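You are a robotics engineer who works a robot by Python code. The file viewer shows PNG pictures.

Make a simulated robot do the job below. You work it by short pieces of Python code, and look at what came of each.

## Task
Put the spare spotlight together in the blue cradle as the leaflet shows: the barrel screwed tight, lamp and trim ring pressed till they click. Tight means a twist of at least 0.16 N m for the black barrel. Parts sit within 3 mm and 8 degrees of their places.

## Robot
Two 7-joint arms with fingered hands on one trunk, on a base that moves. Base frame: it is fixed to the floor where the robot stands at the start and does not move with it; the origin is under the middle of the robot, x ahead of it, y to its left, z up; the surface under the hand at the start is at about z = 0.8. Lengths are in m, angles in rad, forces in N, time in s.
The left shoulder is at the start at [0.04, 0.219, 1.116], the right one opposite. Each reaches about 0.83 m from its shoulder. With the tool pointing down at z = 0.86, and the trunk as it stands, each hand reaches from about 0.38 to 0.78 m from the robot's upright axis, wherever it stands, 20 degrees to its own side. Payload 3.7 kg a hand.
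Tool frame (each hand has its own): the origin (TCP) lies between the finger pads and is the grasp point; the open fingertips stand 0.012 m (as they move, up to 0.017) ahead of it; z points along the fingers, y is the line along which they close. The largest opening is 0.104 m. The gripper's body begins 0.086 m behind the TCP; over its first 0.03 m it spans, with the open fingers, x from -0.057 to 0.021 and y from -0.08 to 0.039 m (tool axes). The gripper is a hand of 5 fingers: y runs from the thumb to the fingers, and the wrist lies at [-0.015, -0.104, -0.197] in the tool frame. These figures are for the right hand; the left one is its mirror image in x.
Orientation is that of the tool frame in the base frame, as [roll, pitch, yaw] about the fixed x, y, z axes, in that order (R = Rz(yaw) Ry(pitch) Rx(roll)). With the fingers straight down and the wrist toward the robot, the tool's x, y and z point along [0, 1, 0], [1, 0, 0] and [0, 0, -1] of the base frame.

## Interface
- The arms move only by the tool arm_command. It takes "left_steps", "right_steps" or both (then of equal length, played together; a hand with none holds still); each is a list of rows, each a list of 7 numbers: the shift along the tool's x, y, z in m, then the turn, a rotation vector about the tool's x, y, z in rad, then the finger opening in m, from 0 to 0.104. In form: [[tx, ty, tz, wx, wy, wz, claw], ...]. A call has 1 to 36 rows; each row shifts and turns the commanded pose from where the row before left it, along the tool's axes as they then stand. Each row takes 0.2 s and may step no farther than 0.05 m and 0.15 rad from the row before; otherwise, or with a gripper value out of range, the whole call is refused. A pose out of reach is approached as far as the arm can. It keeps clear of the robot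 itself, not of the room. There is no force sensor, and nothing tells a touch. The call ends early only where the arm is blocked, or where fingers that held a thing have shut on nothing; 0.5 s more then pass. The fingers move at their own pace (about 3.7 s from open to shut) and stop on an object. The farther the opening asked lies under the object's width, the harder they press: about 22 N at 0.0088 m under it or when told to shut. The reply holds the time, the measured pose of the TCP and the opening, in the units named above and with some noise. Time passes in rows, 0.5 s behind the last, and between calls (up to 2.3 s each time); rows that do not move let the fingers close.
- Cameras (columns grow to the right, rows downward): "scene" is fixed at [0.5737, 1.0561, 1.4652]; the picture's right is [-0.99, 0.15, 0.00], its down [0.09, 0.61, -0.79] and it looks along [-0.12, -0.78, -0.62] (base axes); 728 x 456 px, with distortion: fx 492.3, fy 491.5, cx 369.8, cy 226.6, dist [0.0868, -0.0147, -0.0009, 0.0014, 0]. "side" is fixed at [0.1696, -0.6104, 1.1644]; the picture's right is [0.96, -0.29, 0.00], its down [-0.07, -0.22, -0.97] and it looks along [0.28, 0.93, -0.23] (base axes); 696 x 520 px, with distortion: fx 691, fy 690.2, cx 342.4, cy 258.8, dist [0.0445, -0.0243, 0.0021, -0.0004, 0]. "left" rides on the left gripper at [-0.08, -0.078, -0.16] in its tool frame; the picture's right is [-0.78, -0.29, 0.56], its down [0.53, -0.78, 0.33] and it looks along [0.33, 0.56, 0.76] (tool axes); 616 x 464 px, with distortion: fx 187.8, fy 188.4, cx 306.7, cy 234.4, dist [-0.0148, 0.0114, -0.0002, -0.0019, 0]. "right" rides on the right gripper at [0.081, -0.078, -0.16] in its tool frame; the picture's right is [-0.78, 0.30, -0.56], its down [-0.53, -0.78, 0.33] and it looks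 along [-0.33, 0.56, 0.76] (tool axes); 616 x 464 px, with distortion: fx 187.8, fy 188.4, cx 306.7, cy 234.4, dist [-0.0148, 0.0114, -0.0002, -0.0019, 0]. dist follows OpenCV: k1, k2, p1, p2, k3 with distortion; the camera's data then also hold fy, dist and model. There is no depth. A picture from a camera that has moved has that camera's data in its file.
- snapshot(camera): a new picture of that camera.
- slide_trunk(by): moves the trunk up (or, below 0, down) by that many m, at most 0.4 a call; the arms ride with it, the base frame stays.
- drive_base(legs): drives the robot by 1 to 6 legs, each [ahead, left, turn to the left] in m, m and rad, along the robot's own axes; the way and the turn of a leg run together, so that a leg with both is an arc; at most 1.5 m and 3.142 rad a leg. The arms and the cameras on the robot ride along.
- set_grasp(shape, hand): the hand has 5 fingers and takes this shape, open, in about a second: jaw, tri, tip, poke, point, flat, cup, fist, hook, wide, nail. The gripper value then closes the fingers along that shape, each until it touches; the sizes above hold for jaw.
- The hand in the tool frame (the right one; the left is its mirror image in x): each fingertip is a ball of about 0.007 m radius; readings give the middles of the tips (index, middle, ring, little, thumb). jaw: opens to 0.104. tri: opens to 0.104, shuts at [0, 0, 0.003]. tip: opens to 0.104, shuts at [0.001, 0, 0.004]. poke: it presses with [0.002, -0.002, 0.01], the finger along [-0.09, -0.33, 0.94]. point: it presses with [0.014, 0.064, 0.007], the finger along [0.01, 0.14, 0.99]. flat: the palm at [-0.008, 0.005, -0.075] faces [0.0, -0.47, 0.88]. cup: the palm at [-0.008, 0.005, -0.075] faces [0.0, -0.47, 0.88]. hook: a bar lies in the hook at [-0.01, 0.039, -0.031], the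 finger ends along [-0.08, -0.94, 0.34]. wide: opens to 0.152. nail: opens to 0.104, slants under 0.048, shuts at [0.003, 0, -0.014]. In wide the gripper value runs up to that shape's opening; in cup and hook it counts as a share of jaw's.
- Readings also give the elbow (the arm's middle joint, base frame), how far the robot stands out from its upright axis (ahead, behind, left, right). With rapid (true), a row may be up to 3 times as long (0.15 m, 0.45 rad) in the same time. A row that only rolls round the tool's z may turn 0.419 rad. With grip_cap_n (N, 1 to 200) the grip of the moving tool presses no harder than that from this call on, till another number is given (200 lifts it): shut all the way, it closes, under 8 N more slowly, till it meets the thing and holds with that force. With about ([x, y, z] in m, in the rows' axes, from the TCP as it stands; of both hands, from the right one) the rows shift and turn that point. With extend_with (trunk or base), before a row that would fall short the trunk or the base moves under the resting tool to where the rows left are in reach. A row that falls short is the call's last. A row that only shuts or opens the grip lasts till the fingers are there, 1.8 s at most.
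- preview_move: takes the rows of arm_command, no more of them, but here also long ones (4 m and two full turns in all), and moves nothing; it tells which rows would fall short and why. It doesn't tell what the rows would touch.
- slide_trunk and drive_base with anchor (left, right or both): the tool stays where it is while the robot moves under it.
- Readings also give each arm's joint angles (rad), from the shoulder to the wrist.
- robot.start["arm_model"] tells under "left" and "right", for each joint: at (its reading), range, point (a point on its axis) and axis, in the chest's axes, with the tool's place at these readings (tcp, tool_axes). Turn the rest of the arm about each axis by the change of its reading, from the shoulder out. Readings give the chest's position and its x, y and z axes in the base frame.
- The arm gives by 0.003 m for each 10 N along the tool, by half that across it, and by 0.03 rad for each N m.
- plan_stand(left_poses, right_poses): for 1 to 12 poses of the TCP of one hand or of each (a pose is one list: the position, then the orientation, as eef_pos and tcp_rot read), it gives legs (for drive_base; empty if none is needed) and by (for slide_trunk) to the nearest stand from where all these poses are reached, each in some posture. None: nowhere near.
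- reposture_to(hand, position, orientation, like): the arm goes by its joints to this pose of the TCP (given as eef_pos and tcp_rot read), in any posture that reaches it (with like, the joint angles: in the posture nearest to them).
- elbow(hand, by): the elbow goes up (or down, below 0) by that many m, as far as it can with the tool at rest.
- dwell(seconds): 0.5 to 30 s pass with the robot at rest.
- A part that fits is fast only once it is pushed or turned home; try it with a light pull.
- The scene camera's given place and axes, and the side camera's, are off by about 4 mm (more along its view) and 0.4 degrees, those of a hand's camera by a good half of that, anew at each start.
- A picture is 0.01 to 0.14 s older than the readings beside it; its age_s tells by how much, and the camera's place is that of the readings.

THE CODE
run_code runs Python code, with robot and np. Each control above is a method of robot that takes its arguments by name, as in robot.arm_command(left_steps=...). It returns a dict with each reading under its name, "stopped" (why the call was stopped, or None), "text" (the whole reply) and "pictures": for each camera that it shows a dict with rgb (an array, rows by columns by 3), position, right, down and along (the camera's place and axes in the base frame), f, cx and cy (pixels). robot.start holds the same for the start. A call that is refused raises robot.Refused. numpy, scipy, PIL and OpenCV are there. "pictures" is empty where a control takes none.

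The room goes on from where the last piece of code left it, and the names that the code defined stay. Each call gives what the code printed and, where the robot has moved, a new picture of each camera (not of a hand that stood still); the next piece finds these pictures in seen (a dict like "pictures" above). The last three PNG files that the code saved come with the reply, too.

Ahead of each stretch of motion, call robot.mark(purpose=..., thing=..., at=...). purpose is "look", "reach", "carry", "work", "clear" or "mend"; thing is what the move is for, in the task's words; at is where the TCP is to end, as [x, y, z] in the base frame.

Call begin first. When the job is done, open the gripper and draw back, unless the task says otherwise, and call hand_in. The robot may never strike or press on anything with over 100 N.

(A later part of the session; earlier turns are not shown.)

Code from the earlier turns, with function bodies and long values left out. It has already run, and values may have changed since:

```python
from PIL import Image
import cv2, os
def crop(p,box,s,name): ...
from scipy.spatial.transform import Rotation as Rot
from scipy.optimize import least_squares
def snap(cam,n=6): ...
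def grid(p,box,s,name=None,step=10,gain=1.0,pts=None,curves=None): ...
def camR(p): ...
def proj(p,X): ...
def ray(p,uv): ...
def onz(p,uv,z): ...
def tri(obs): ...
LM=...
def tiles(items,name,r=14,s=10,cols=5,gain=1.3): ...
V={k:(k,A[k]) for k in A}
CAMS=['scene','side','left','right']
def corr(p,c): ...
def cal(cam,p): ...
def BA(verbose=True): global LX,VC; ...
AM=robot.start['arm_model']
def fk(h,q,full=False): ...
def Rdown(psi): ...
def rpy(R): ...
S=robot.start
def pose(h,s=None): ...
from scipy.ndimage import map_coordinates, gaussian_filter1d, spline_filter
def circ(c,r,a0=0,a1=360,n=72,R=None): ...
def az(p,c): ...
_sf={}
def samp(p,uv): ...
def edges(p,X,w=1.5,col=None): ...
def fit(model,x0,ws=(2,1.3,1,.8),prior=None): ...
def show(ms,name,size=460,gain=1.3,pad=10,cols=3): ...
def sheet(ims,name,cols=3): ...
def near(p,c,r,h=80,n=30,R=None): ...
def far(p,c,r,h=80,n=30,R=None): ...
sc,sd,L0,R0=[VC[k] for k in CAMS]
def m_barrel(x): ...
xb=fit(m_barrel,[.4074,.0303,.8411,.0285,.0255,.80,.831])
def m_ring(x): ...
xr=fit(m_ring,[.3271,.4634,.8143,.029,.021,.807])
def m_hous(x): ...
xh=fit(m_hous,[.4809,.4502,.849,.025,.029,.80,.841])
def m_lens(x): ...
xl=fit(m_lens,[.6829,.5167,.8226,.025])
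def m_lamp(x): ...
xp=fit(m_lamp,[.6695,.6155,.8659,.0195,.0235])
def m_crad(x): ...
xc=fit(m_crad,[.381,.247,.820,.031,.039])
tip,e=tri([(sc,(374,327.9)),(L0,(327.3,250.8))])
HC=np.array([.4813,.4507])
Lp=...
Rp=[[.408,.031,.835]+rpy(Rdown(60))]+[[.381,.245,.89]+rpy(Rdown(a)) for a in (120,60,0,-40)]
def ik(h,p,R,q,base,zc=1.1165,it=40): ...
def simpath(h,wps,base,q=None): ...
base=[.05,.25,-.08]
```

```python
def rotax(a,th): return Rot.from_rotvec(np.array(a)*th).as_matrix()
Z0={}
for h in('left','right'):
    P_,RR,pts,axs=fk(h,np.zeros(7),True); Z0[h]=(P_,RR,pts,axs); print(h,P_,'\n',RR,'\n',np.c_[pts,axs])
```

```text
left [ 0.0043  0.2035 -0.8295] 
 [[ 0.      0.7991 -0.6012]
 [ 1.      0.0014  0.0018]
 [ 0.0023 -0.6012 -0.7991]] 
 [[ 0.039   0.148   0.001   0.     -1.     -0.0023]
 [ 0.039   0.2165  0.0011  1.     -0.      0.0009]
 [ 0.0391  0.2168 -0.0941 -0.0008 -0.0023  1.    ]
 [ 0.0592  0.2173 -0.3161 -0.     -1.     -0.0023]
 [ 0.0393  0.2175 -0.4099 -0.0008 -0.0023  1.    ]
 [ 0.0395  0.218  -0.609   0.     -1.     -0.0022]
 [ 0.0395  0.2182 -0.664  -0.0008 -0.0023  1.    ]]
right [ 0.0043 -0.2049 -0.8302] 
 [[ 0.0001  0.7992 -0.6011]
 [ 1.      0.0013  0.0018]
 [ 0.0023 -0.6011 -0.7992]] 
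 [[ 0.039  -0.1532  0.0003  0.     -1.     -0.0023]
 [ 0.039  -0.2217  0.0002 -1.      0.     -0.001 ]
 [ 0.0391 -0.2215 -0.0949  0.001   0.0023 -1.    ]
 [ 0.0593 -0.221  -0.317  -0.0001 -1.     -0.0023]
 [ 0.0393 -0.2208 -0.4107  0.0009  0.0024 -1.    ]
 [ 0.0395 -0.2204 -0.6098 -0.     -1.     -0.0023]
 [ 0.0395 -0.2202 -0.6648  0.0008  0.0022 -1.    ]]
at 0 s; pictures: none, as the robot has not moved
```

```python
RT=np.array([[0,.7991,-.6012],[1,0,0],[0,-.6012,-.7991]])
from scipy.optimize import brentq
def aik(h,p,R,base,zc=1.1165,sw=np.arange(0,181,10)):
    s=1 if h=='left' else -1
    Rb=Rot.from_euler('z',base[2]).as_matrix(); pc=Rb.T@(np.array(p)-[base[0],base[1],zc]); Rc=Rb.T@R
    W=pc+Rc@[.015*s,-.104,-.197]-[.039,.219*s,0]; d=np.linalg.norm(W)
    e0=np.array([.02,0,-.3172]); w0=lambda q4:e0+rotax([0,-1,0],q4)@[-.02,0,-.293]
    if d>.61 or d<np.linalg.norm(w0(2.513)): return []
    q4=brentq(lambda q:np.linalg.norm(w0(q))-d,.14,2.52)
    def fr(a,b): a=a/np.linalg.norm(a); b=b-a*(a@b); b/=np.linalg.norm(b); return np.c_[a,b,np.cross(a,b)]
    F0=fr(w0(q4),e0); rg=np.array(AM[h]['range']); out=[]
    for a in sw:
        Rs=rotax(W/d,s*np.radians(a))@fr(W,np.array([0,0,-1.]))@F0.T
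        e=Rot.from_matrix(Rs).as_euler('YXZ'); wr=lambda x:(x+np.pi)%(2*np.pi)-np.pi
        w=Rot.from_matrix((Rs@rotax([0,-1,0],q4)).T@Rc@RT.T).as_euler('ZYZ')
        for i,ee in enumerate([e,wr(np.array([e[0]+np.pi,np.pi-e[1],e[2]+np.pi]))]):
            for ww in [w,wr(np.array([w[0]+np.pi,-w[1],w[2]+np.pi]))]:
                q=np.array([-ee[0],s*ee[1],s*ee[2],q4,s*ww[0],-ww[1],s*ww[2]])
                if np.all(q>rg[:,0]+.05) and np.all(q<rg[:,1]-.05): out.append((a,i,q))
    return out
def fmap(h,p,base,zc=1.1165,rng=range(-200,181,20)):
    print(h,p)
    for psi in rng:
        o=aik(h,p,Rdown(psi),base,zc); t=''
        for sg in(-1,1):
            oo=[x for x in o if x[2][5]*sg>0]; ss={x[0] for x in oo}
            t+=' |'+''.join('#' if a in ss else '.' for a in range(0,181,10))
            m=[x for x in oo if x[0]==80]; t+=' %-22s'%(m[0][2][4:].round(1) if m else '')
        if o: print('%5d'%psi,t)
fmap('left',[.481,.451,.84],base); fmap('left',[.381,.245,.85],base); fmap('right',[.381,.245,.895],base); fmap('right',[.408,.031,.835],base); fmap('left',[.683,.516,.83],base); fmap('left',[.327,.463,.82],base)
```

```text
###.....                        |.........#####.....                       
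left [0.381, 0.245, 0.85]
 -200  |........#######.... [ 1.9 -1.9 -2. ]       |........########... [-1.2  1.9  1.2]      
 -180  |......#########.... [ 2.  -1.7 -1.7]       |......##########... [-1.2  1.7  1.4]      
 -160  |.....#########..... [ 2.  -1.5 -1.4]       |.....##########.... [-1.2  1.5  1.7]      
 -140  |....##########..... [ 1.9 -1.3 -1.1]       |....###########.... [-1.2  1.3  2. ]      
 -120  |...###########..... [ 1.8 -1.1 -0.8]       |...############.... [-1.4  1.1  2.4]      
 -100  |..############..... [ 1.5 -1.  -0.3]       |..############..... [-1.6  1.   2.8]      
  -80  |.#############..... [ 1.2 -1.   0.2]       |.###....######..... [-2.   1.  -2.9]      
  -60  |.##############.... [ 0.9 -1.1  0.7]       |....###########.... [-2.3  1.1 -2.4]      
  -40  |###############.... [ 0.7 -1.4  1.2]       |...############.... [-2.5  1.4 -2. ]      
  -20  |.....############.. [ 0.6 -1.7  1.6]       |.....############.. [-2.5  1.7 -1.6]      
    0  |........#########.. [ 0.7 -1.9  2. ]       |........#########.. [-2.5  1.9 -1.2]      
   20  |..........#######..                        |..........#######..                       
   40  |..........######...                        |..........######...                       
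   60  |...................                        |...........#####...                       
   80  |...................                        |...........#####...                       
  100  |..........####.....                        |..........######...                       
  120  |..........######...                        |..........######...                       
  140  |.........#######...                        |.........#######...                       
  160  |........#######.... [ 1.9 -1.9 -2. ]       |........########... [-1.2  1.9  1.2]      
  180  |......#########.... [ 2.  -1.7 -1.7]       |......##########... [-1.2  1.7  1.4]      
right [0.381, 0.245, 0.895]
 -200  |......########..... [ 2.1 -1.6 -1.5]       |......##########... [-1.1  1.6  1.7]      
 -180  |.......#######..... [ 2.  -1.8 -1.8]       |.......#########... [-1.1  1.8  1.4]      
 -160  |.........######....                        |.........########..                       
 -140  |..........######...                        |..........######...                       
 -120  |...........####....                        |...........#####...                       
 -100  |...........#.......                        |...........####....                       
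  -80  |...................                        |...........####....                       
  -60  |...........#####...                        |...........#####...                       
  -40  |...........#####...                        |...........#####...                       
  -20  |..........#######..                        |..........#######..                       
    0  |........##########. [ 0.8 -1.9  1.8]       |........##########. [-2.3  1.9 -1.3]      
   20  |......############. [ 0.8 -1.7  1.5]       |......############. [-2.4  1.7 -1.7]      
   40  |...##############.. [ 0.9 -1.4  1.1]       |...##############.. [-2.3  1.4 -2.1]      
   60  |..##############... [ 1.1 -1.2  0.6]       |....###########.... [-2.1  1.2 -2.5]      
   80  |..#############.... [ 1.4 -1.1  0.1]       |..##..........#....                       
  100  |...###########..... [ 1.7 -1.1 -0.4]       |...############.... [-1.5  1.1  2.7]      
  120  |...###########..... [ 1.9 -1.2 -0.8]       |...#############... [-1.3  1.2  2.3]      
  140  |....##########..... [ 2.  -1.4 -1.2]       |....############... [-1.1  1.4  2. ]      
  160  |......########..... [ 2.1 -1.6 -1.5]       |......##########... [-1.1  1.6  1.7]      
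  180  |.......#######..... [ 2.  -1.8 -1.8]       |.......#########... [-1.1  1.8  1.4]      
right [0.408, 0.031, 0.835]
 -200  |.......#######..... [ 1.9 -1.8 -1.9]       |.......#######..... [-1.2  1.8  1.2]      
 -180  |.........#####.....                        |.........#####.....                       
 -160  |.........######....                        |.........######....                       
 -140  |..........#####....                        |..........#####....                       
 -120  |..........##.......                        |..........#####....                       
 -100  |...................                        |..........#####....                       
  -80  |..........##.......                        |..........#####....                       
  -60  |..........#####....                        |..........#####....                       
  -40  |.........#####.....                        |.........#####.....                       
  -20  |#....########...... [ 0.5 -1.7  1.6]       |......#######...... [-2.6  1.7 -1.5]      
    0  |##############..... [ 0.6 -1.4  1.2]       |....##########..... [-2.6  1.4 -1.9]      
   20  |###############.... [ 0.8 -1.2  0.8]       |#...##########..... [-2.4  1.2 -2.4]      
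   40  |.##############.... [ 1.1 -1.   0.2]       |.###....######..... [-2.1  1.  -2.9]      
   60  |..############..... [ 1.4 -1.  -0.3]       |..#############.... [-1.7  1.   2.9]      
   80  |...###########..... [ 1.7 -1.1 -0.7]       |...############.... [-1.4  1.1  2.4]      
  100  |....##########..... [ 1.9 -1.3 -1.1]       |....###########.... [-1.3  1.3  2. ]      
  120  |.....########...... [ 1.9 -1.5 -1.4]       |.....########...... [-1.2  1.5  1.7]      
  140  |......########..... [ 2.  -1.7 -1.7]       |......########..... [-1.2  1.7  1.5]      
  160  |.......#######..... [ 1.9 -1.8 -1.9]       |.......#######..... [-1.2  1.8  1.2]      
  180  |.........#####.....                        |.........#####.....                       
left [0.683, 0.516, 0.83]
  -80  |#############...... [ 2.  -1.4 -1.5]       |###############.... [-1.1  1.4  1.6]      
  -60  |#############...... [ 1.9 -1.1 -1. ]       |##############..... [-1.3  1.1  2.2]      
  -40  |##############..... [ 1.6 -0.9 -0.4]       |##############..... [-1.6  0.9  2.7]      
  -20  |##############..... [ 1.2 -0.9  0.2]       |.##......####......                       
    0  |##############..... [ 0.9 -1.   0.7]       |...###########..... [-2.2  1.  -2.4]      
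   20  |##############..... [ 0.7 -1.2  1.1]       |.....#########..... [-2.4  1.2 -2. ]      
   40  |##############..... [ 0.7 -1.5  1.5]       |#.....########..... [-2.5  1.5 -1.7]      
   60  |##############..... [ 0.7 -1.6  1.7]       |##....########..... [-2.4  1.6 -1.4]      
   80  |###############.... [ 0.7 -1.8  2. ]       |##....#########.... [-2.4  1.8 -1.2]      
  100  |###############.... [ 0.8 -1.9  2.1]       |##....#########.... [-2.3  1.9 -1. ]      
left [0.327, 0.463, 0.82]
 -200  |.........####......                        |.........####......                       
 -180  |........######..... [ 1.8 -1.8 -1.9]       |........######..... [-1.3  1.8  1.2]      
 -160  |.......########.... [ 1.9 -1.7 -1.7]       |.......########.... [-1.3  1.7  1.4]      
 -140  |......#########.... [ 1.9 -1.6 -1.5]       |......##########... [-1.3  1.6  1.6]      
 -120  |.....##########.... [ 1.8 -1.4 -1.3]       |.....###########... [-1.3  1.4  1.9]      
 -100  |....###########.#.. [ 1.7 -1.2 -1. ]       |....#############.. [-1.4  1.2  2.1]      
  -80  |...#############... [ 1.5 -1.1 -0.7]       |...##############.. [-1.6  1.1  2.5]      
  100  |..........####.....                        |..........####.....                       
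  120  |..........####.....                        |..........####.....                       
  140  |.........#####.....                        |.........#####.....                       
  160  |.........####......                        |.........####......                       
  180  |........######..... [ 1.8 -1.8 -1.9]       |........######..... [-1.3  1.8  1.2]
at 0 s; pictures: none, as the robot has not moved
```

```python
from scipy.interpolate import PchipInterpolator
CMD={h:[np.array(S[h+'_eef_pos']),0.0,0.104] for h in('left','right')}   # position, heading (deg), opening
def curve(h,wps,v=.035,w=.2,ease=True,n=None):
    # wps: [x,y,z,heading,opening]; smooth path from the commanded pose
    c=CMD[h]; W=np.array([list(c[0])+[c[1],c[2]]]+[list(x) for x in wps],float)
    d=np.maximum(np.maximum(np.linalg.norm(np.diff(W[:,:3],axis=0),axis=1)/v,np.abs(np.radians(np.diff(W[:,3])))/w),1e-3)
    t=np.r_[0,np.cumsum(d)]; f=PchipInterpolator(t,W); N=n or max(1,int(np.ceil(t[-1]+(1.5 if ease else 0))))
    sp=np.ones(N)
    if ease and N>=4: sp[0]=.5; sp[-1]=.3; sp[-2]=.7
    return f(np.cumsum(sp)/sp.sum()*t[-1])
def torows(h,pts):
    p,psi,_=CMD[h]; rows=[]
    for q in pts:
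        rows.append([float(x) for x in list(Rdown(psi).T@(np.array(q[:3])-p))+[0,0,-np.radians(q[3]-psi),np.clip(q[4],0,.104)]]); p=np.array(q[:3]); psi=q[3]
    return rows
def heading(R): return np.degrees(np.arctan2(R[1,1],R[0,1]))
def rep(h,r=None):
    r=r or S; p,R=pose(h,r)
    print(h,'t',r['time_s'],'pos',p,'err mm',((p-CMD[h][0])*1000).round(1),'psi %.1f (%.1f)'%(heading(R),CMD[h][1]),'z',R[:,2],'w',r[h+'_gripper_width'],'stop',r['stopped'])
    print('  tips',r[h+'_fingertips'],'\n  q',r[h+'_joint angles'],'elbow',r[h+'_elbow'],'chest',r['chest position'])
def go(left=None,right=None,**kw):
    global S
    a={h:p for h,p in(('left',left),('right',right)) if p is not None}
    S=robot.arm_command(**{h+'_steps':torows(h,p) for h,p in a.items()},**kw)
    for h,p in a.items(): CMD[h]=[np.array(p[-1][:3],float),float(p[-1][3]),float(p[-1][4])]; rep(h)
    ex=[l for l in S['text'].split('\n') if not l.startswith(('left_','right_','time_s','trunk tr','robot x','stands','chest'))]
    if ex: print(ex)
def prev(h,pts): print(robot.preview_move(**{h+'_steps':torows(h,pts)})['text'])
pts=curve('left',[[.481,.451,.9,30,.085],[.481,.451,.842,30,.085],[.481,.451,.89,30,.06],[.381,.245,.9,-134,.06],[.381,.245,.852,-134,.06]],n=36)
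prev('left',pts)
fmap('left',[.381,.245,.86],[0,0,0],rng=range(-180,41,20))
```

```text
every row is in reach
left fingertips at the last pose, as now bent (base frame): [[0.336, 0.206, 0.85], [0.348, 0.194, 0.849], [0.359, 0.181, 0.853], [0.372, 0.173, 0.872], [0.422, 0.286, 0.851]]
left [0.381, 0.245, 0.86]
 -180  |.........#####.....                        |.........#####.....                       
 -160  |........######..... [ 1.9 -1.9 -2. ]       |........######..... [-1.2  1.9  1.2]      
 -140  |.......########.... [ 2.  -1.7 -1.7]       |.......########.... [-1.1  1.7  1.4]      
 -120  |.....#########..... [ 2.  -1.5 -1.5]       |.....##########.... [-1.1  1.5  1.7]      
 -100  |....##########..... [ 1.9 -1.4 -1.2]       |....############... [-1.2  1.4  2. ]      
  -80  |...###########..... [ 1.8 -1.2 -0.8]       |...#############... [-1.3  1.2  2.3]      
  -60  |..############.#... [ 1.6 -1.  -0.4]       |..##############... [-1.6  1.   2.8]      
  -40  |..##############... [ 1.2 -1.   0.1]       |..##.....#######...                       
  -20  |..##############... [ 0.9 -1.1  0.7]       |....###########.... [-2.2  1.1 -2.5]      
    0  |..#############.... [ 0.7 -1.4  1.1]       |..#############.... [-2.4  1.4 -2. ]      
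   20  |.....##########.... [ 0.6 -1.7  1.5]       |.....##########.... [-2.5  1.7 -1.6]      
   40  |........######..... [ 0.7 -1.9  1.9]       |........######..... [-2.4  1.9 -1.2]
at 0 s; pictures: scene, side
```

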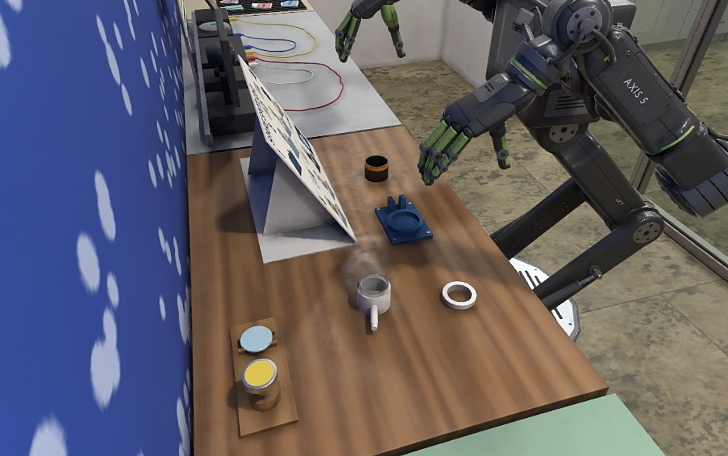

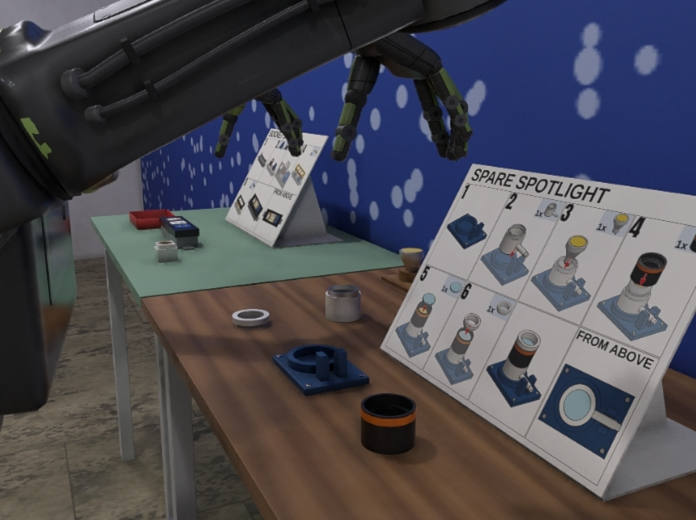

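```python
def path(h,wps,v=.035,w=.125,ease=True):
    p=curve(h,wps,v,w,ease); n=len(p)
    while True:
        r=np.array(torows(h,p))
        if np.linalg.norm(r[:,:3],axis=1).max()<=min(.049,v*1.4) and abs(r[:,5]).max()<=.149: return p
        n+=1; p=curve(h,wps,v,w,ease,n=n)
robot.mark(purpose='reach',thing='spotlight housing',at=[.482,.449,.842])
S=robot.set_grasp(shape='tri',hand='left'); rep('left')
def tcp_for(c,psi,off): return (np.array([c[0],c[1],0])-Rdown(psi)@np.array([off[0],off[1],0]))[:2]
g=tcp_for(HC,25,[.0015,0])
go(left=path('left',[[g[0]-.02,g[1],.95,21,.09],[g[0],g[1],.885,25,.08]]))
```

```text
left t 0.9 pos [0.3465 0.4607 1.0785] err mm [-0.2  0.4 -0.4] psi 0.1 (0.0) z [-0.0016 -0.     -1.    ] w 0.1019 stop None
  tips [[-0.0084, 0.0574, 0.0024], [0.0087, 0.0589, 0.0044], [0.0251, -0.0058, -0.0524], [0.0368, -0.0091, -0.0557], [-0.0008, -0.0593, 0.0021]] 
  q [-0.328, 1.396, 1.077, 2.005, 1.522, -1.7, 0.281] elbow [0.0356, 0.5337, 1.0775] chest [0.0019, 0.003, 1.1165]
left t 4.0 pos [0.4835 0.4487 0.886 ] err mm [ 1.6 -0.6  1. ] psi 25.2 (25.0) z [-0.0002 -0.0034 -1.    ] w 0.0794 stop None
  tips [[-0.0093, 0.0474, 0.0044], [0.0082, 0.0477, 0.0037], [0.0252, -0.0075, -0.0557], [0.0365, -0.0085, -0.0618], [-0.0002, -0.0475, 0.0029]] 
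  q [-0.853, 1.82, 0.628, 1.871, 1.045, -0.951, 1.173] elbow [0.1167, 0.5223, 1.1616] chest [0.0011, 0.0019, 1.1159]
["left joints allow a turn about the tool's z of: [1.92, -2.094]"]
at 4 s; pictures: scene, left, side
```

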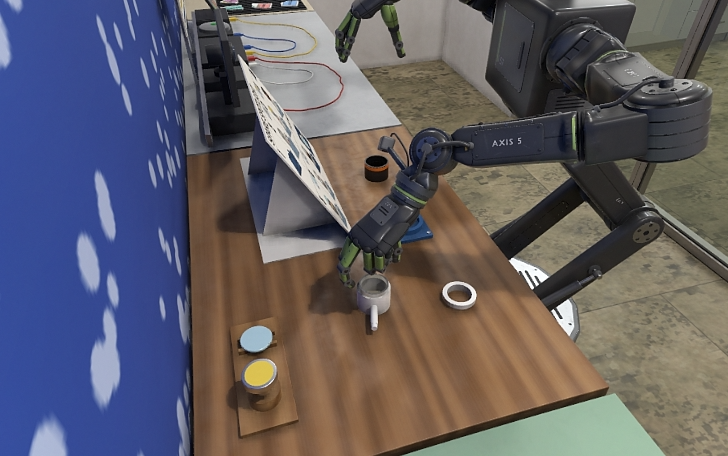

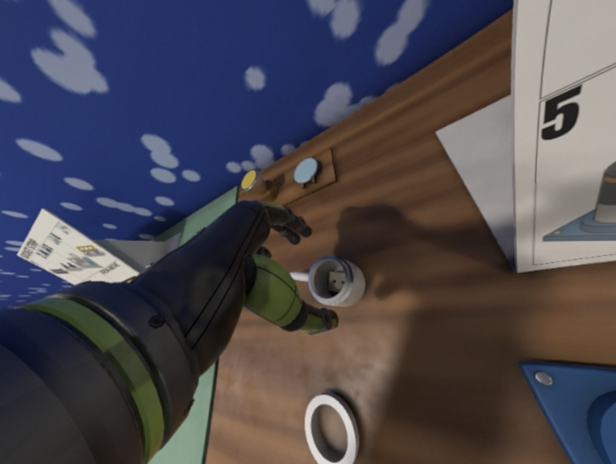

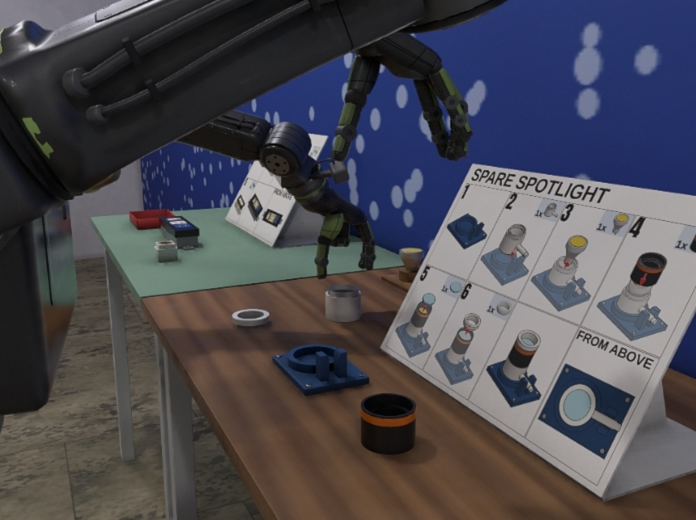

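```python
V['L1']=('left',snap('left',8)); L1=cal(*V['L1'])
it=[(k,L1,proj(L1,LX[k])[0]) for k in['s_fl','bl','foot','tray_nr','lens','lamp']]
for a in it: print(a[0],a[2])
tiles(it,'a.png',cols=3,s=14)
grid(L1,(280,235,380,335),11,'b.png',gain=1.3,curves=[proj(L1,circ([*HC,.85],.026)),proj(L1,near(L1,[*HC,.8],.029))])
grid(L1,(230,140,345,215),11,'c.png',gain=1.5)
print(fit(lambda x:[(L1,circ([x[0],x[1],.8145],x[2],n=40),(-1,-1,-1)),(L1,circ([x[0],x[1],.8145],x[3],n=40),(1,1,1))],[.3275,.4635,.03,.0215]))
```

```text
s_fl [538.2815 374.4183]
bl [514.97   271.7682]
foot [432.0825 132.3524]
tray_nr [334.2998 179.1169]
lens [304.1142 170.5404]
lamp [249.2314 180.0567]
(array([0.3265, 0.4628, 0.0302, 0.0218]), 0.088, 67)
at 4 s; pictures: a.png, b.png, c.png
```

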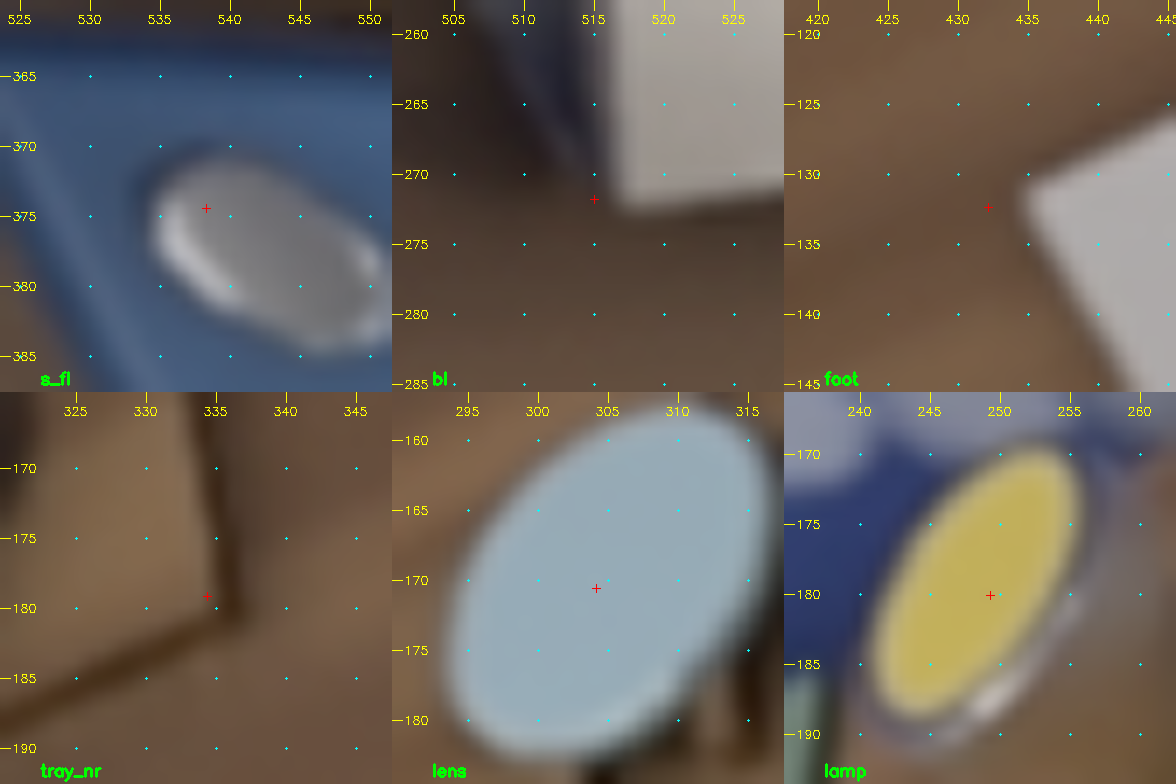

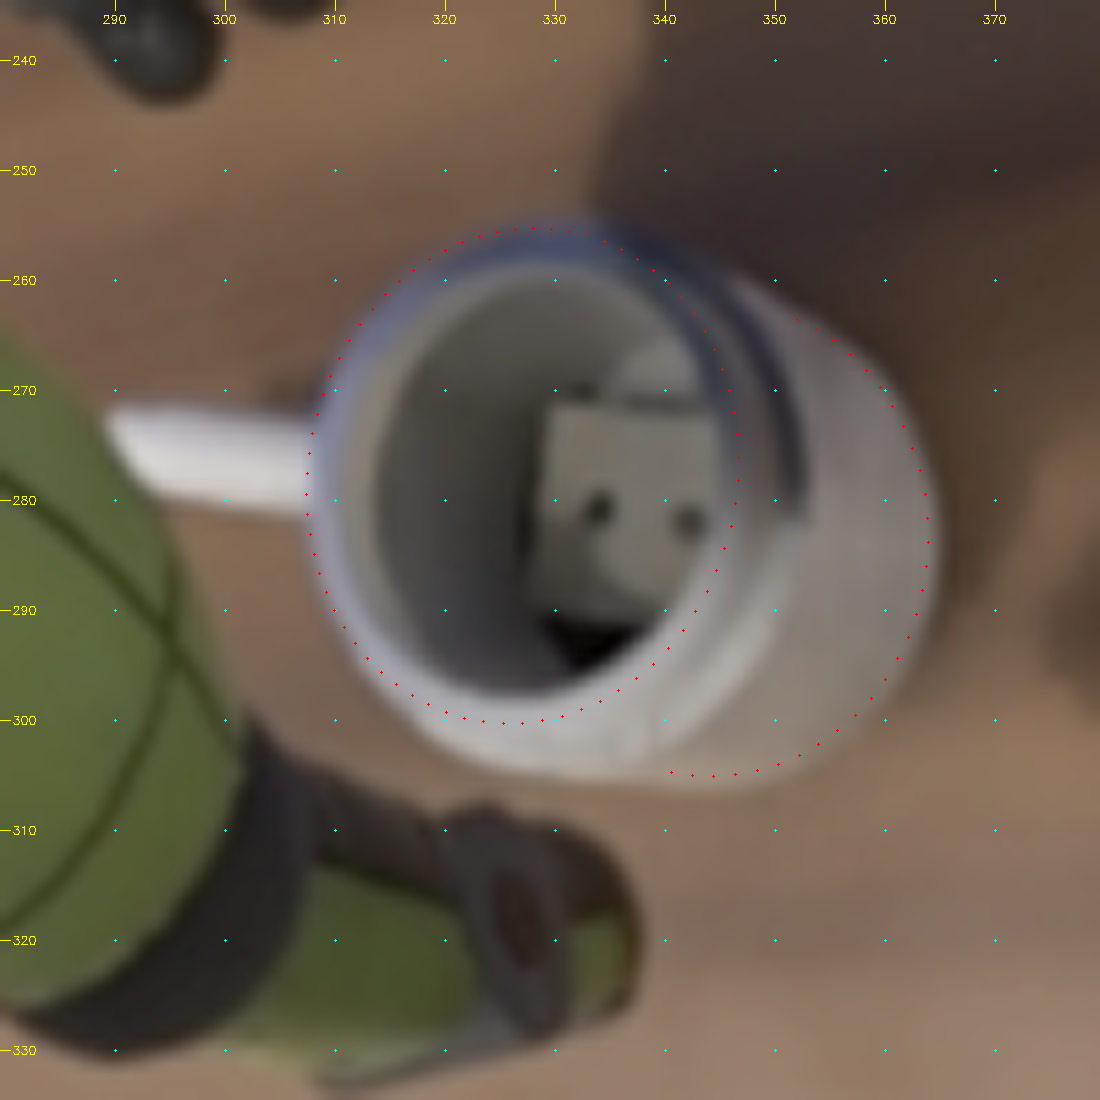

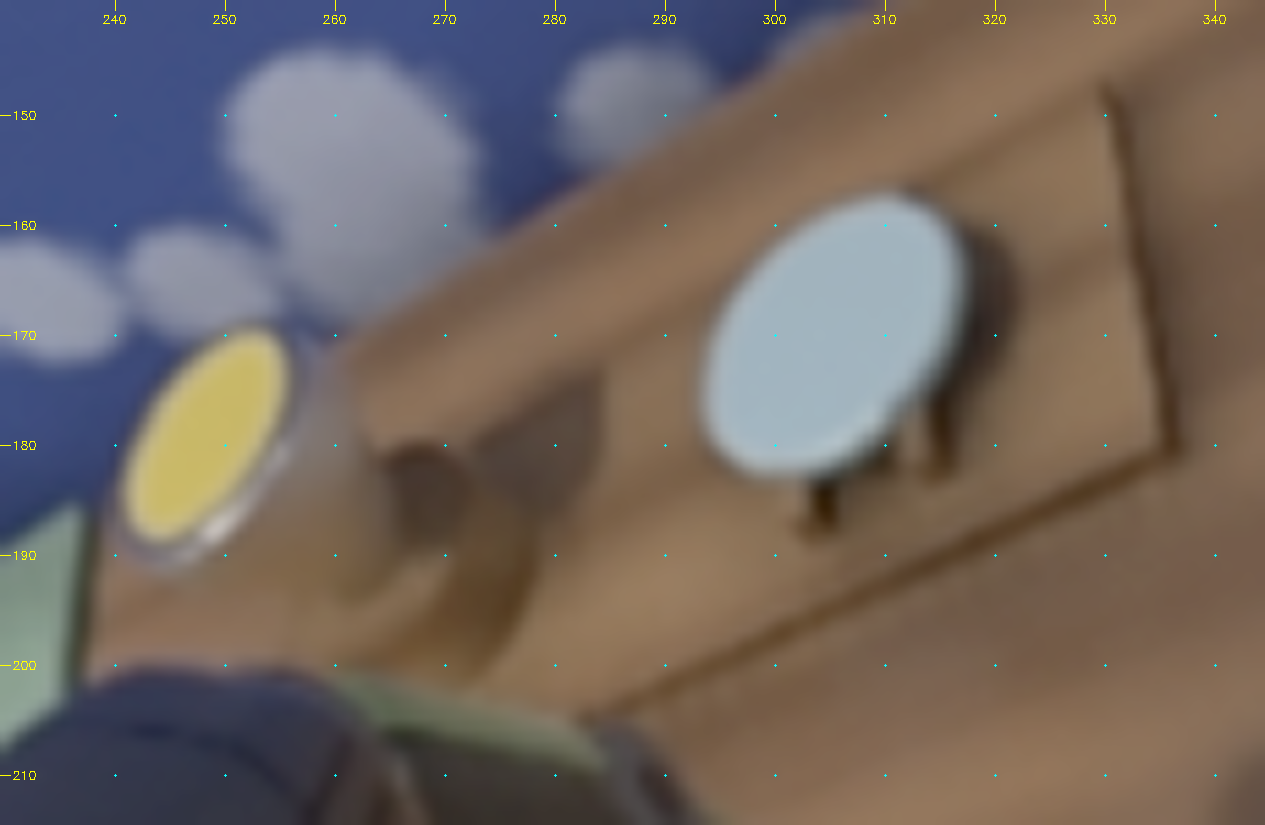

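```python
for k,uv in {'s_fl':(542.7,377.7),'bl':(516.3,272.7),'foot':(434.2,131.0),'tray_nr':(335.2,180.0),'lens':(305.1,169.8),'lamp':(248.3,178.9),'hous':(327.6,276.9),'ring':tuple(proj(L1,[.3265,.4628,.8145])[0])}.items(): LM[k]['L1']=uv
LM['h1']={'L1':(334.0,280.8),'right':(22,155),'left':(352.3,241.5)}
LM['h2']={'L1':(342.2,282.0),'left':(356.7,238.8)}
BA()
sc,sd,L0,R0,L1=[VC[k] for k in CAMS+['L1']]
for z in (.816,.819):
    q=onz(L1,[(334,280.8),(342.2,282),(329.3,271),(327.5,290.5),(343,272.6)],z); print(q, np.degrees(np.arctan2(*(q[0]-q[1])[1::-1])),np.degrees(np.arctan2(*(q[2]-q[3])[1::-1])),np.degrees(np.arctan2(*(q[2]-q[4])[1::-1])))
def m_hous(x):
    cx,cy,zt,rn,ri,ro,zb=x; o=[]
    for p in(sc,sd,L0,R0,L1): o+=[(p,near(p,[cx,cy,zb],ro),(0,0,-1))]
    for p in(sd,R0,L1): o+=[(p,far(p,[cx,cy,zt],rn,60),(1,0,-1))]
    o+=[(L1,near(L1,[cx,cy,zt],ri,80))]
    return o
xh=fit(m_hous,[.4809,.4502,.85,.026,.023,.029,.80]); print(xh); show(m_hous(xh[0]),'a.png')
tip,e=tri([(sc,(374,327.9)),(L0,(327.3,250.8))]); print(tip,e,np.degrees(np.arctan2(*(tip[:2]-xh[0][:2])[::-1])))
print(fit(m_crad,xc[0]))
```

```text
scene [-0.001   0.0024  0.0072  0.0039  0.0056 -0.0065]
side [-0.0004 -0.0019  0.0002  0.0007  0.0043 -0.0017]
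left [-0.0005 -0.0012  0.0012  0.0021  0.0022 -0.0006]
right [ 0.0003  0.0004  0.0009  0.0024 -0.0039 -0.0011]
s_fl [0.412  0.291  0.8119] {'right': (0.1, 0.1), 'left': (0.3, 0.3), 'scene': (0.2, -0.0), 'L1': (-0.0, -0.2)}
s_fr [0.4281 0.1831 0.8117] {'right': (0.1, -0.1), 'left': (0.1, 0.1), 'scene': (0.0, 0.0), 'side': (0.0, -0.1)}
s_nr [0.3543 0.1725 0.8116] {'right': (0.1, -0.2), 'left': (0.0, 0.0), 'scene': (0.3, 0.0), 'side': (0.0, -0.1)}
s_nl [0.3385 0.2803 0.8117] {'right': (-0.0, -0.0), 'left': (0.1, -0.1), 'scene': (-0.0, 0.1), 'side': (-0.1, -0.1)}
lens [0.6832 0.5145 0.8232] {'right': (0.3, -0.0), 'left': (-0.2, -0.0), 'scene': (0.0, -0.1), 'L1': (-0.3, 0.3)}
ring [0.3282 0.4622 0.815 ] {'left': (-0.7, -0.1), 'scene': (-0.1, -0.3), 'side': (-0.2, 0.3), 'L1': (0.0, 0.0)}
barrel [0.4077 0.0296 0.8418] {'right': (0.2, 0.1), 'scene': (-0.1, 0.3), 'side': (-0.1, -0.1)}
hous [0.482  0.4485 0.8498] {'left': (-0.1, -0.3), 'scene': (-0.7, -0.1), 'side': (-0.1, 0.2), 'L1': (-0.2, 0.4)}
lamp [0.6699 0.6143 0.868 ] {'scene': (-0.2, -0.0), 'side': (-0.0, -0.4), 'L1': (0.3, 0.4)}
tl [0.6368 0.3078 1.066 ] {'right': (-0.1, -0.4), 'left': (0.4, -0.2), 'side': (0.3, 0.1), 'scene': (0.2, 0.3)}
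bl [0.4878 0.2829 0.8058] {'right': (-0.1, -0.1), 'left': (-0.7, 0.1), 'side': (0.0, 0.0), 'scene': (0.4, 0.3), 'L1': (0.3, -0.1)}
br [ 0.5543 -0.1344  0.8074] {'right': (-0.2, 0.1), 'side': (0.1, -0.0)}
tr [ 0.7006 -0.1065  1.0686] {'right': (-0.3, 0.1), 'scene': (-0.1, -0.3)}
tabnl [0.16   0.6668 0.7993] {'left': (0.1, 0.1), 'scene': (0.0, 0.0), 'side': (0.2, -0.0)}
tabnr [ 0.2891 -0.2354  0.7991] {'right': (-0.1, 0.2), 'scene': (-0.3, -0.0)}
foot [0.6783 0.3144 0.8054] {'left': (0.1, -0.1), 'scene': (-0.3, -0.4), 'L1': (-0.1, 0.3)}
tray_nr [0.6522 0.4597 0.8084] {'left': (0.2, 0.4), 'right': (0.1, -0.1), 'scene': (0.5, 0.2), 'L1': (-0.0, -0.7)}
tray_nl [0.6222 0.6557 0.8074] {'scene': (-0.0, -0.0), 'side': (-0.1, 0.0)}
h1 [0.4833 0.4575 0.8144] {'L1': (-0.1, -0.2), 'right': (-0.2, 0.5), 'left': (-0.1, -0.3)}
h2 [0.4809 0.4443 0.8173] {'L1': (-0.0, -0.0), 'left': (0.1, 0.0)}
[[0.4828 0.4565 0.816 ]
 [0.4811 0.4448 0.816 ]
 [0.4962 0.4638 0.816 ]
 [0.4704 0.4659 0.816 ]
 [0.4931 0.4436 0.816 ]] 81.39596241532715 -4.680068723167378 81.28692553956023
[[0.4824 0.4551 0.819 ]
 [0.4806 0.4435 0.819 ]
 [0.4956 0.4623 0.819 ]
 [0.4701 0.4644 0.819 ]
 [0.4925 0.4423 0.819 ]] 81.39596241532709 -4.68006872316741 81.28692553956013
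(array([0.4818, 0.4494, 0.8505, 0.0267, 0.0228, 0.0296, 0.8022]), 0.111, 247)
[0.4923 0.5246 0.8236] [array([-0.2, -0.1]), array([0. , 0.1])] 82.05744088285093
(array([0.3819, 0.2441, 0.8226, 0.0299, 0.038 ]), 0.103, 363)
at 4 s; pictures: a.png
```

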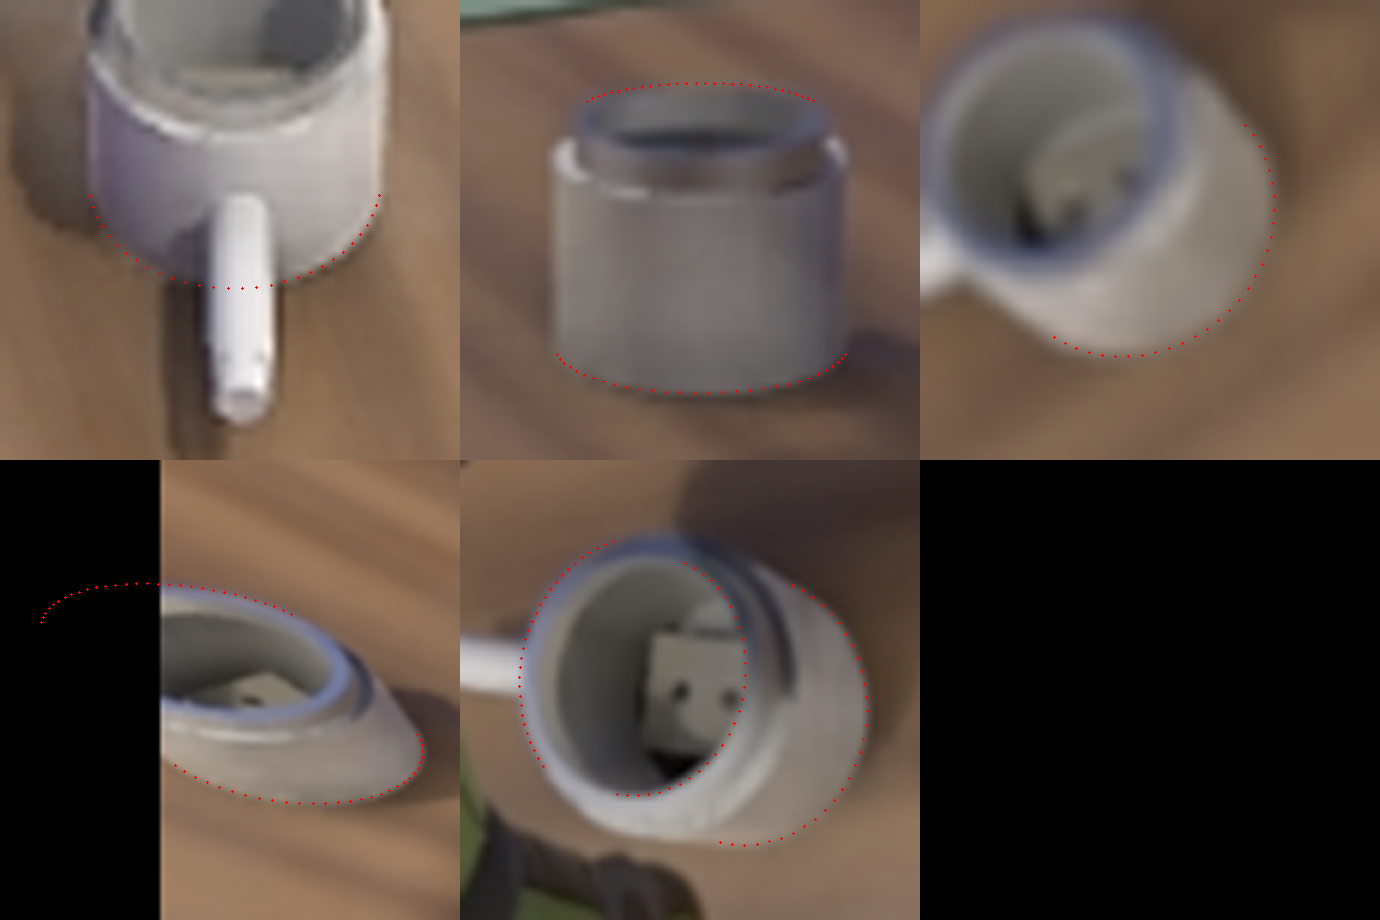

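```python
HC=np.array([.4818,.4494]); CC=np.array([.3819,.2441])
MOUNT={'left':[],'right':[]}
def logmount(h,r):
    if h in r.get('pictures',{}):
        p,R=pose(h,r); c=r['pictures'][h]; MOUNT[h].append((R.T@(c['position']-p),camR(c)@R))
logmount('left',robot.start); logmount('right',robot.start); logmount('left',S)
p1=path('left',[[.4810,.4498,.836,25,.074]],v=.015)
go(left=np.vstack([p1,[[.4810,.4498,.836,25,.045]]]),grip_cap_n=14)
logmount('left',S); print([m[0] for m in MOUNT['left']])
def toolof(h,c):
    t=np.mean([m[0] for m in MOUNT[h]],0); M=Rot.from_matrix([m[1] for m in MOUNT[h]]).mean().as_matrix()
    R=camR(c).T@M; return c['position']-R@t,R
print(toolof('left',V['L1'][1])[0])
for i in range(3): p,R=toolof('left',robot.snapshot(camera='left')['pictures']['left']); print(p,R[:,2],heading(R))
```

```text
left t 6.6 pos [0.4807 0.4501 0.8364] err mm [-0.3  0.3  0.4] psi 25.2 (25.0) z [-0.0002 -0.0034 -1.    ] w 0.051 stop None
  tips [[-0.0092, 0.0326, 0.0041], [0.0094, 0.0329, 0.0035], [0.0246, -0.0062, -0.0607], [0.0354, -0.0088, -0.0673], [0.0001, -0.0337, 0.0025]] 
  q [-0.888, 1.899, 0.461, 1.848, 0.932, -0.789, 1.354] elbow [0.1369, 0.517, 1.1704] chest [0.0013, 0.002, 1.1158]
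["left joints allow a turn about the tool's z of: [0.349, -1.745]"]
[array([-0.0809, -0.0772, -0.1595])]
[0.4823 0.448  0.8872]
[0.4799 0.4499 0.8372] [-0.0036 -0.0027 -1.    ] 24.985575533273447
[0.4799 0.4499 0.8372] [-0.0036 -0.0027 -1.    ] 24.985575533273447
[0.4799 0.4499 0.8372] [-0.0036 -0.0027 -1.    ] 24.985575533273447
at 7 s; pictures: scene, left, side
```

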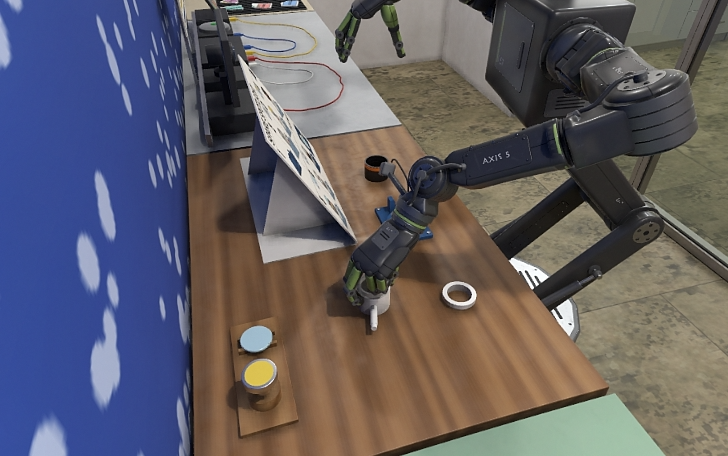

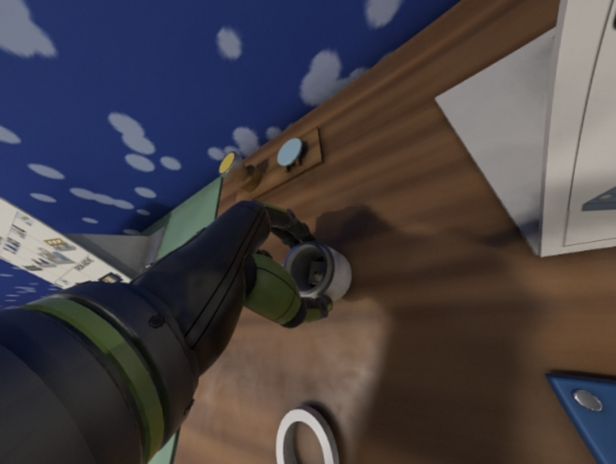

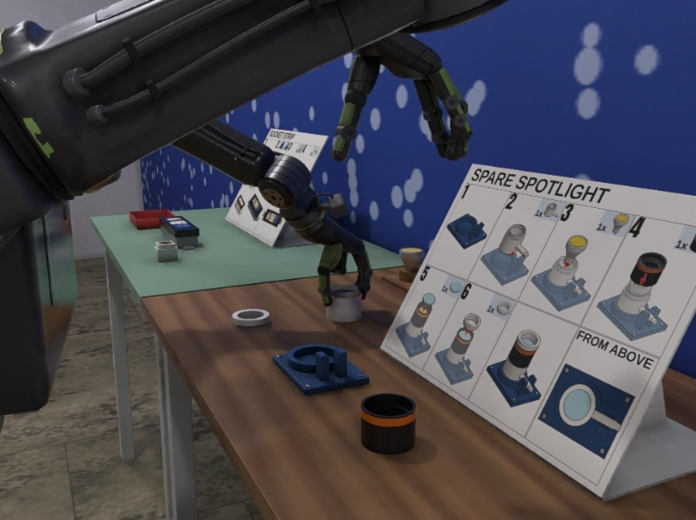

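```python
def look(h='left',cams=('scene','side'),n=6):
    o={c:snap(c,n) for c in set(cams)|{h}}
    p,R=pose(h); c=o[h]; MOUNT[h].append((R.T@(c['position']-p),camR(c)@R))
    global RAW; RAW=o
    return {c:cal(c,o[c]) for c in o}
K=look(); V['L2']=('left',RAW['left'])
print([m[0] for m in MOUNT['left']])
def frame(x): return Rot.from_rotvec([x[3],x[4],0]).as_matrix()
def m_h(K,cams):
    def f(x):
        R=frame(x); b=x[:3]; t=b+R[:,2]*.0485; o=[]
        for c in cams:
            p=K[c]; o+=[(p,near(p,b,.0295,75,R=R),(0,0,-1) if b[1]>.35 else None)]
            if c!='scene': o+=[(p,far(p,t,.0265,60,R=R))]
            if c in('left','right'): o+=[(p,near(p,t,.0228,80,R=R))]
        return o
    return f
m=m_h(K,['left','side']); x=fit(m,[*HC,.802,0,0],prior=[.01,.01,.01,.02,.02]); print(x); show(m(x[0]),'a.png',size=700,pad=22)
```

```text
[array([-0.0809, -0.0772, -0.1595]), array([-0.0808, -0.0779, -0.1604])]
(array([0.482 , 0.4502, 0.8015, 0.0033, 0.0019]), 0.199, 140)
at 7 s; pictures: a.png
```

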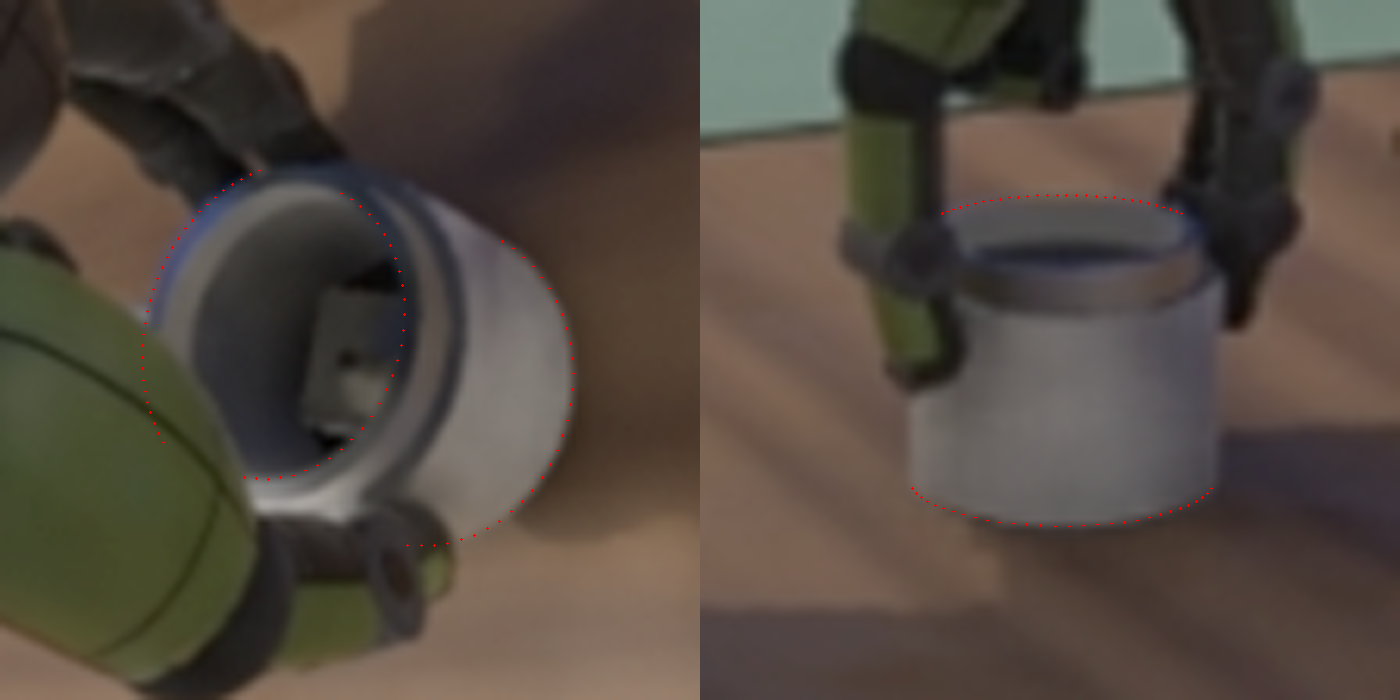

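```python
robot.mark(purpose='carry',thing='spotlight housing',at=[.382,.244,.845])
go(left=path('left',[[.479,.448,.865,22,.045],[.425,.36,.90,-55,.045],[.385,.25,.89,-134,.045],[.3828,.2445,.874,-138.6,.045]]))
```

```text
left t 12.1 pos [0.3845 0.2441 0.8766] err mm [ 1.7 -0.4  2.6] psi -138.6 (-138.6) z [-0.004  -0.0009 -1.    ] w 0.0502 stop None
  tips [[-0.0092, 0.0326, 0.0041], [0.0094, 0.0329, 0.0035], [0.0252, -0.0045, -0.0656], [0.037, -0.0044, -0.0697], [0.0001, -0.0337, 0.0025]] 
  q [-1.147, 2.293, 0.819, 1.667, 2.484, -1.339, -1.988] elbow [0.2488, 0.4462, 1.193] chest [0.0019, 0.002, 1.1152]
["left joints allow a turn about the tool's z of: [1.047, -1.745]"]
at 12 s; pictures: scene, left, side
```

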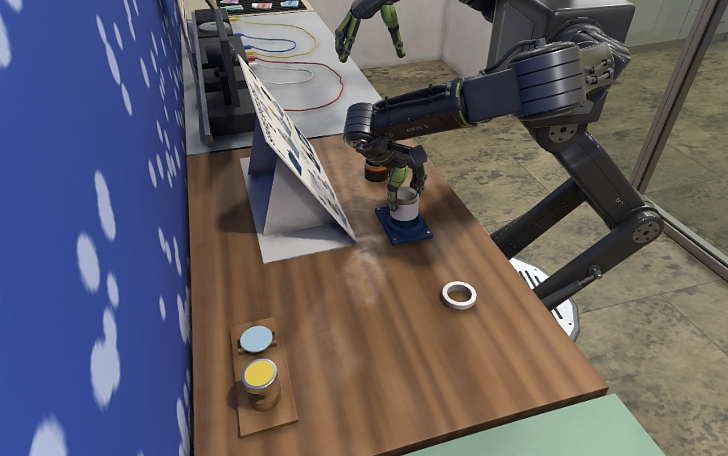

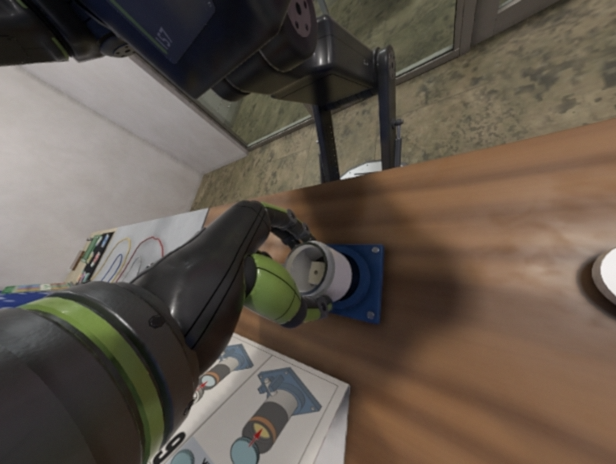

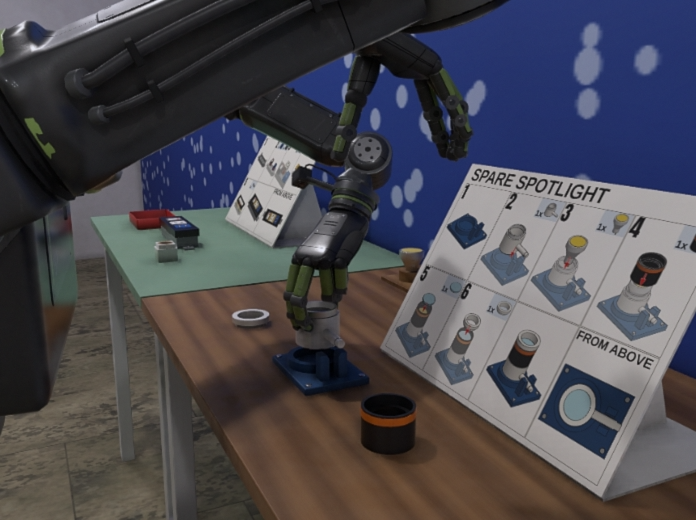

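```python
K=look(cams=('scene','side','right')); V['L3']=('left',RAW['left'])
print([m[0] for m in MOUNT['left']])
p=K['left']
it=[(k,p,proj(p,LX[k])[0]) for k in['s_fl','s_nl','bl','tabnr']]
for a in it: print(a[0],a[2])
tiles(it,'b.png',cols=4,s=12)
m=m_h(K,['left','side','scene']); x=fit(m,[.383,.244,.840,0,0],prior=[.01,.01,.01,.03,.03]); print(x); show(m(x[0])+[(K['right'],circ([*CC,.8226],.038))],'a.png',size=650,pad=25,cols=2)
```

```text
[array([-0.0809, -0.0772, -0.1595]), array([-0.0808, -0.0779, -0.1604]), array([-0.079 , -0.0776, -0.1598])]
s_fl [370.6463 315.654 ]
s_nl [375.6386 250.0137]
bl [348.9014 385.6152]
tabnr [208.2171 207.9207]
(array([ 0.3841,  0.242 ,  0.8417, -0.0537, -0.0151]), 0.247, 147)
at 12 s; pictures: b.png, a.png
```

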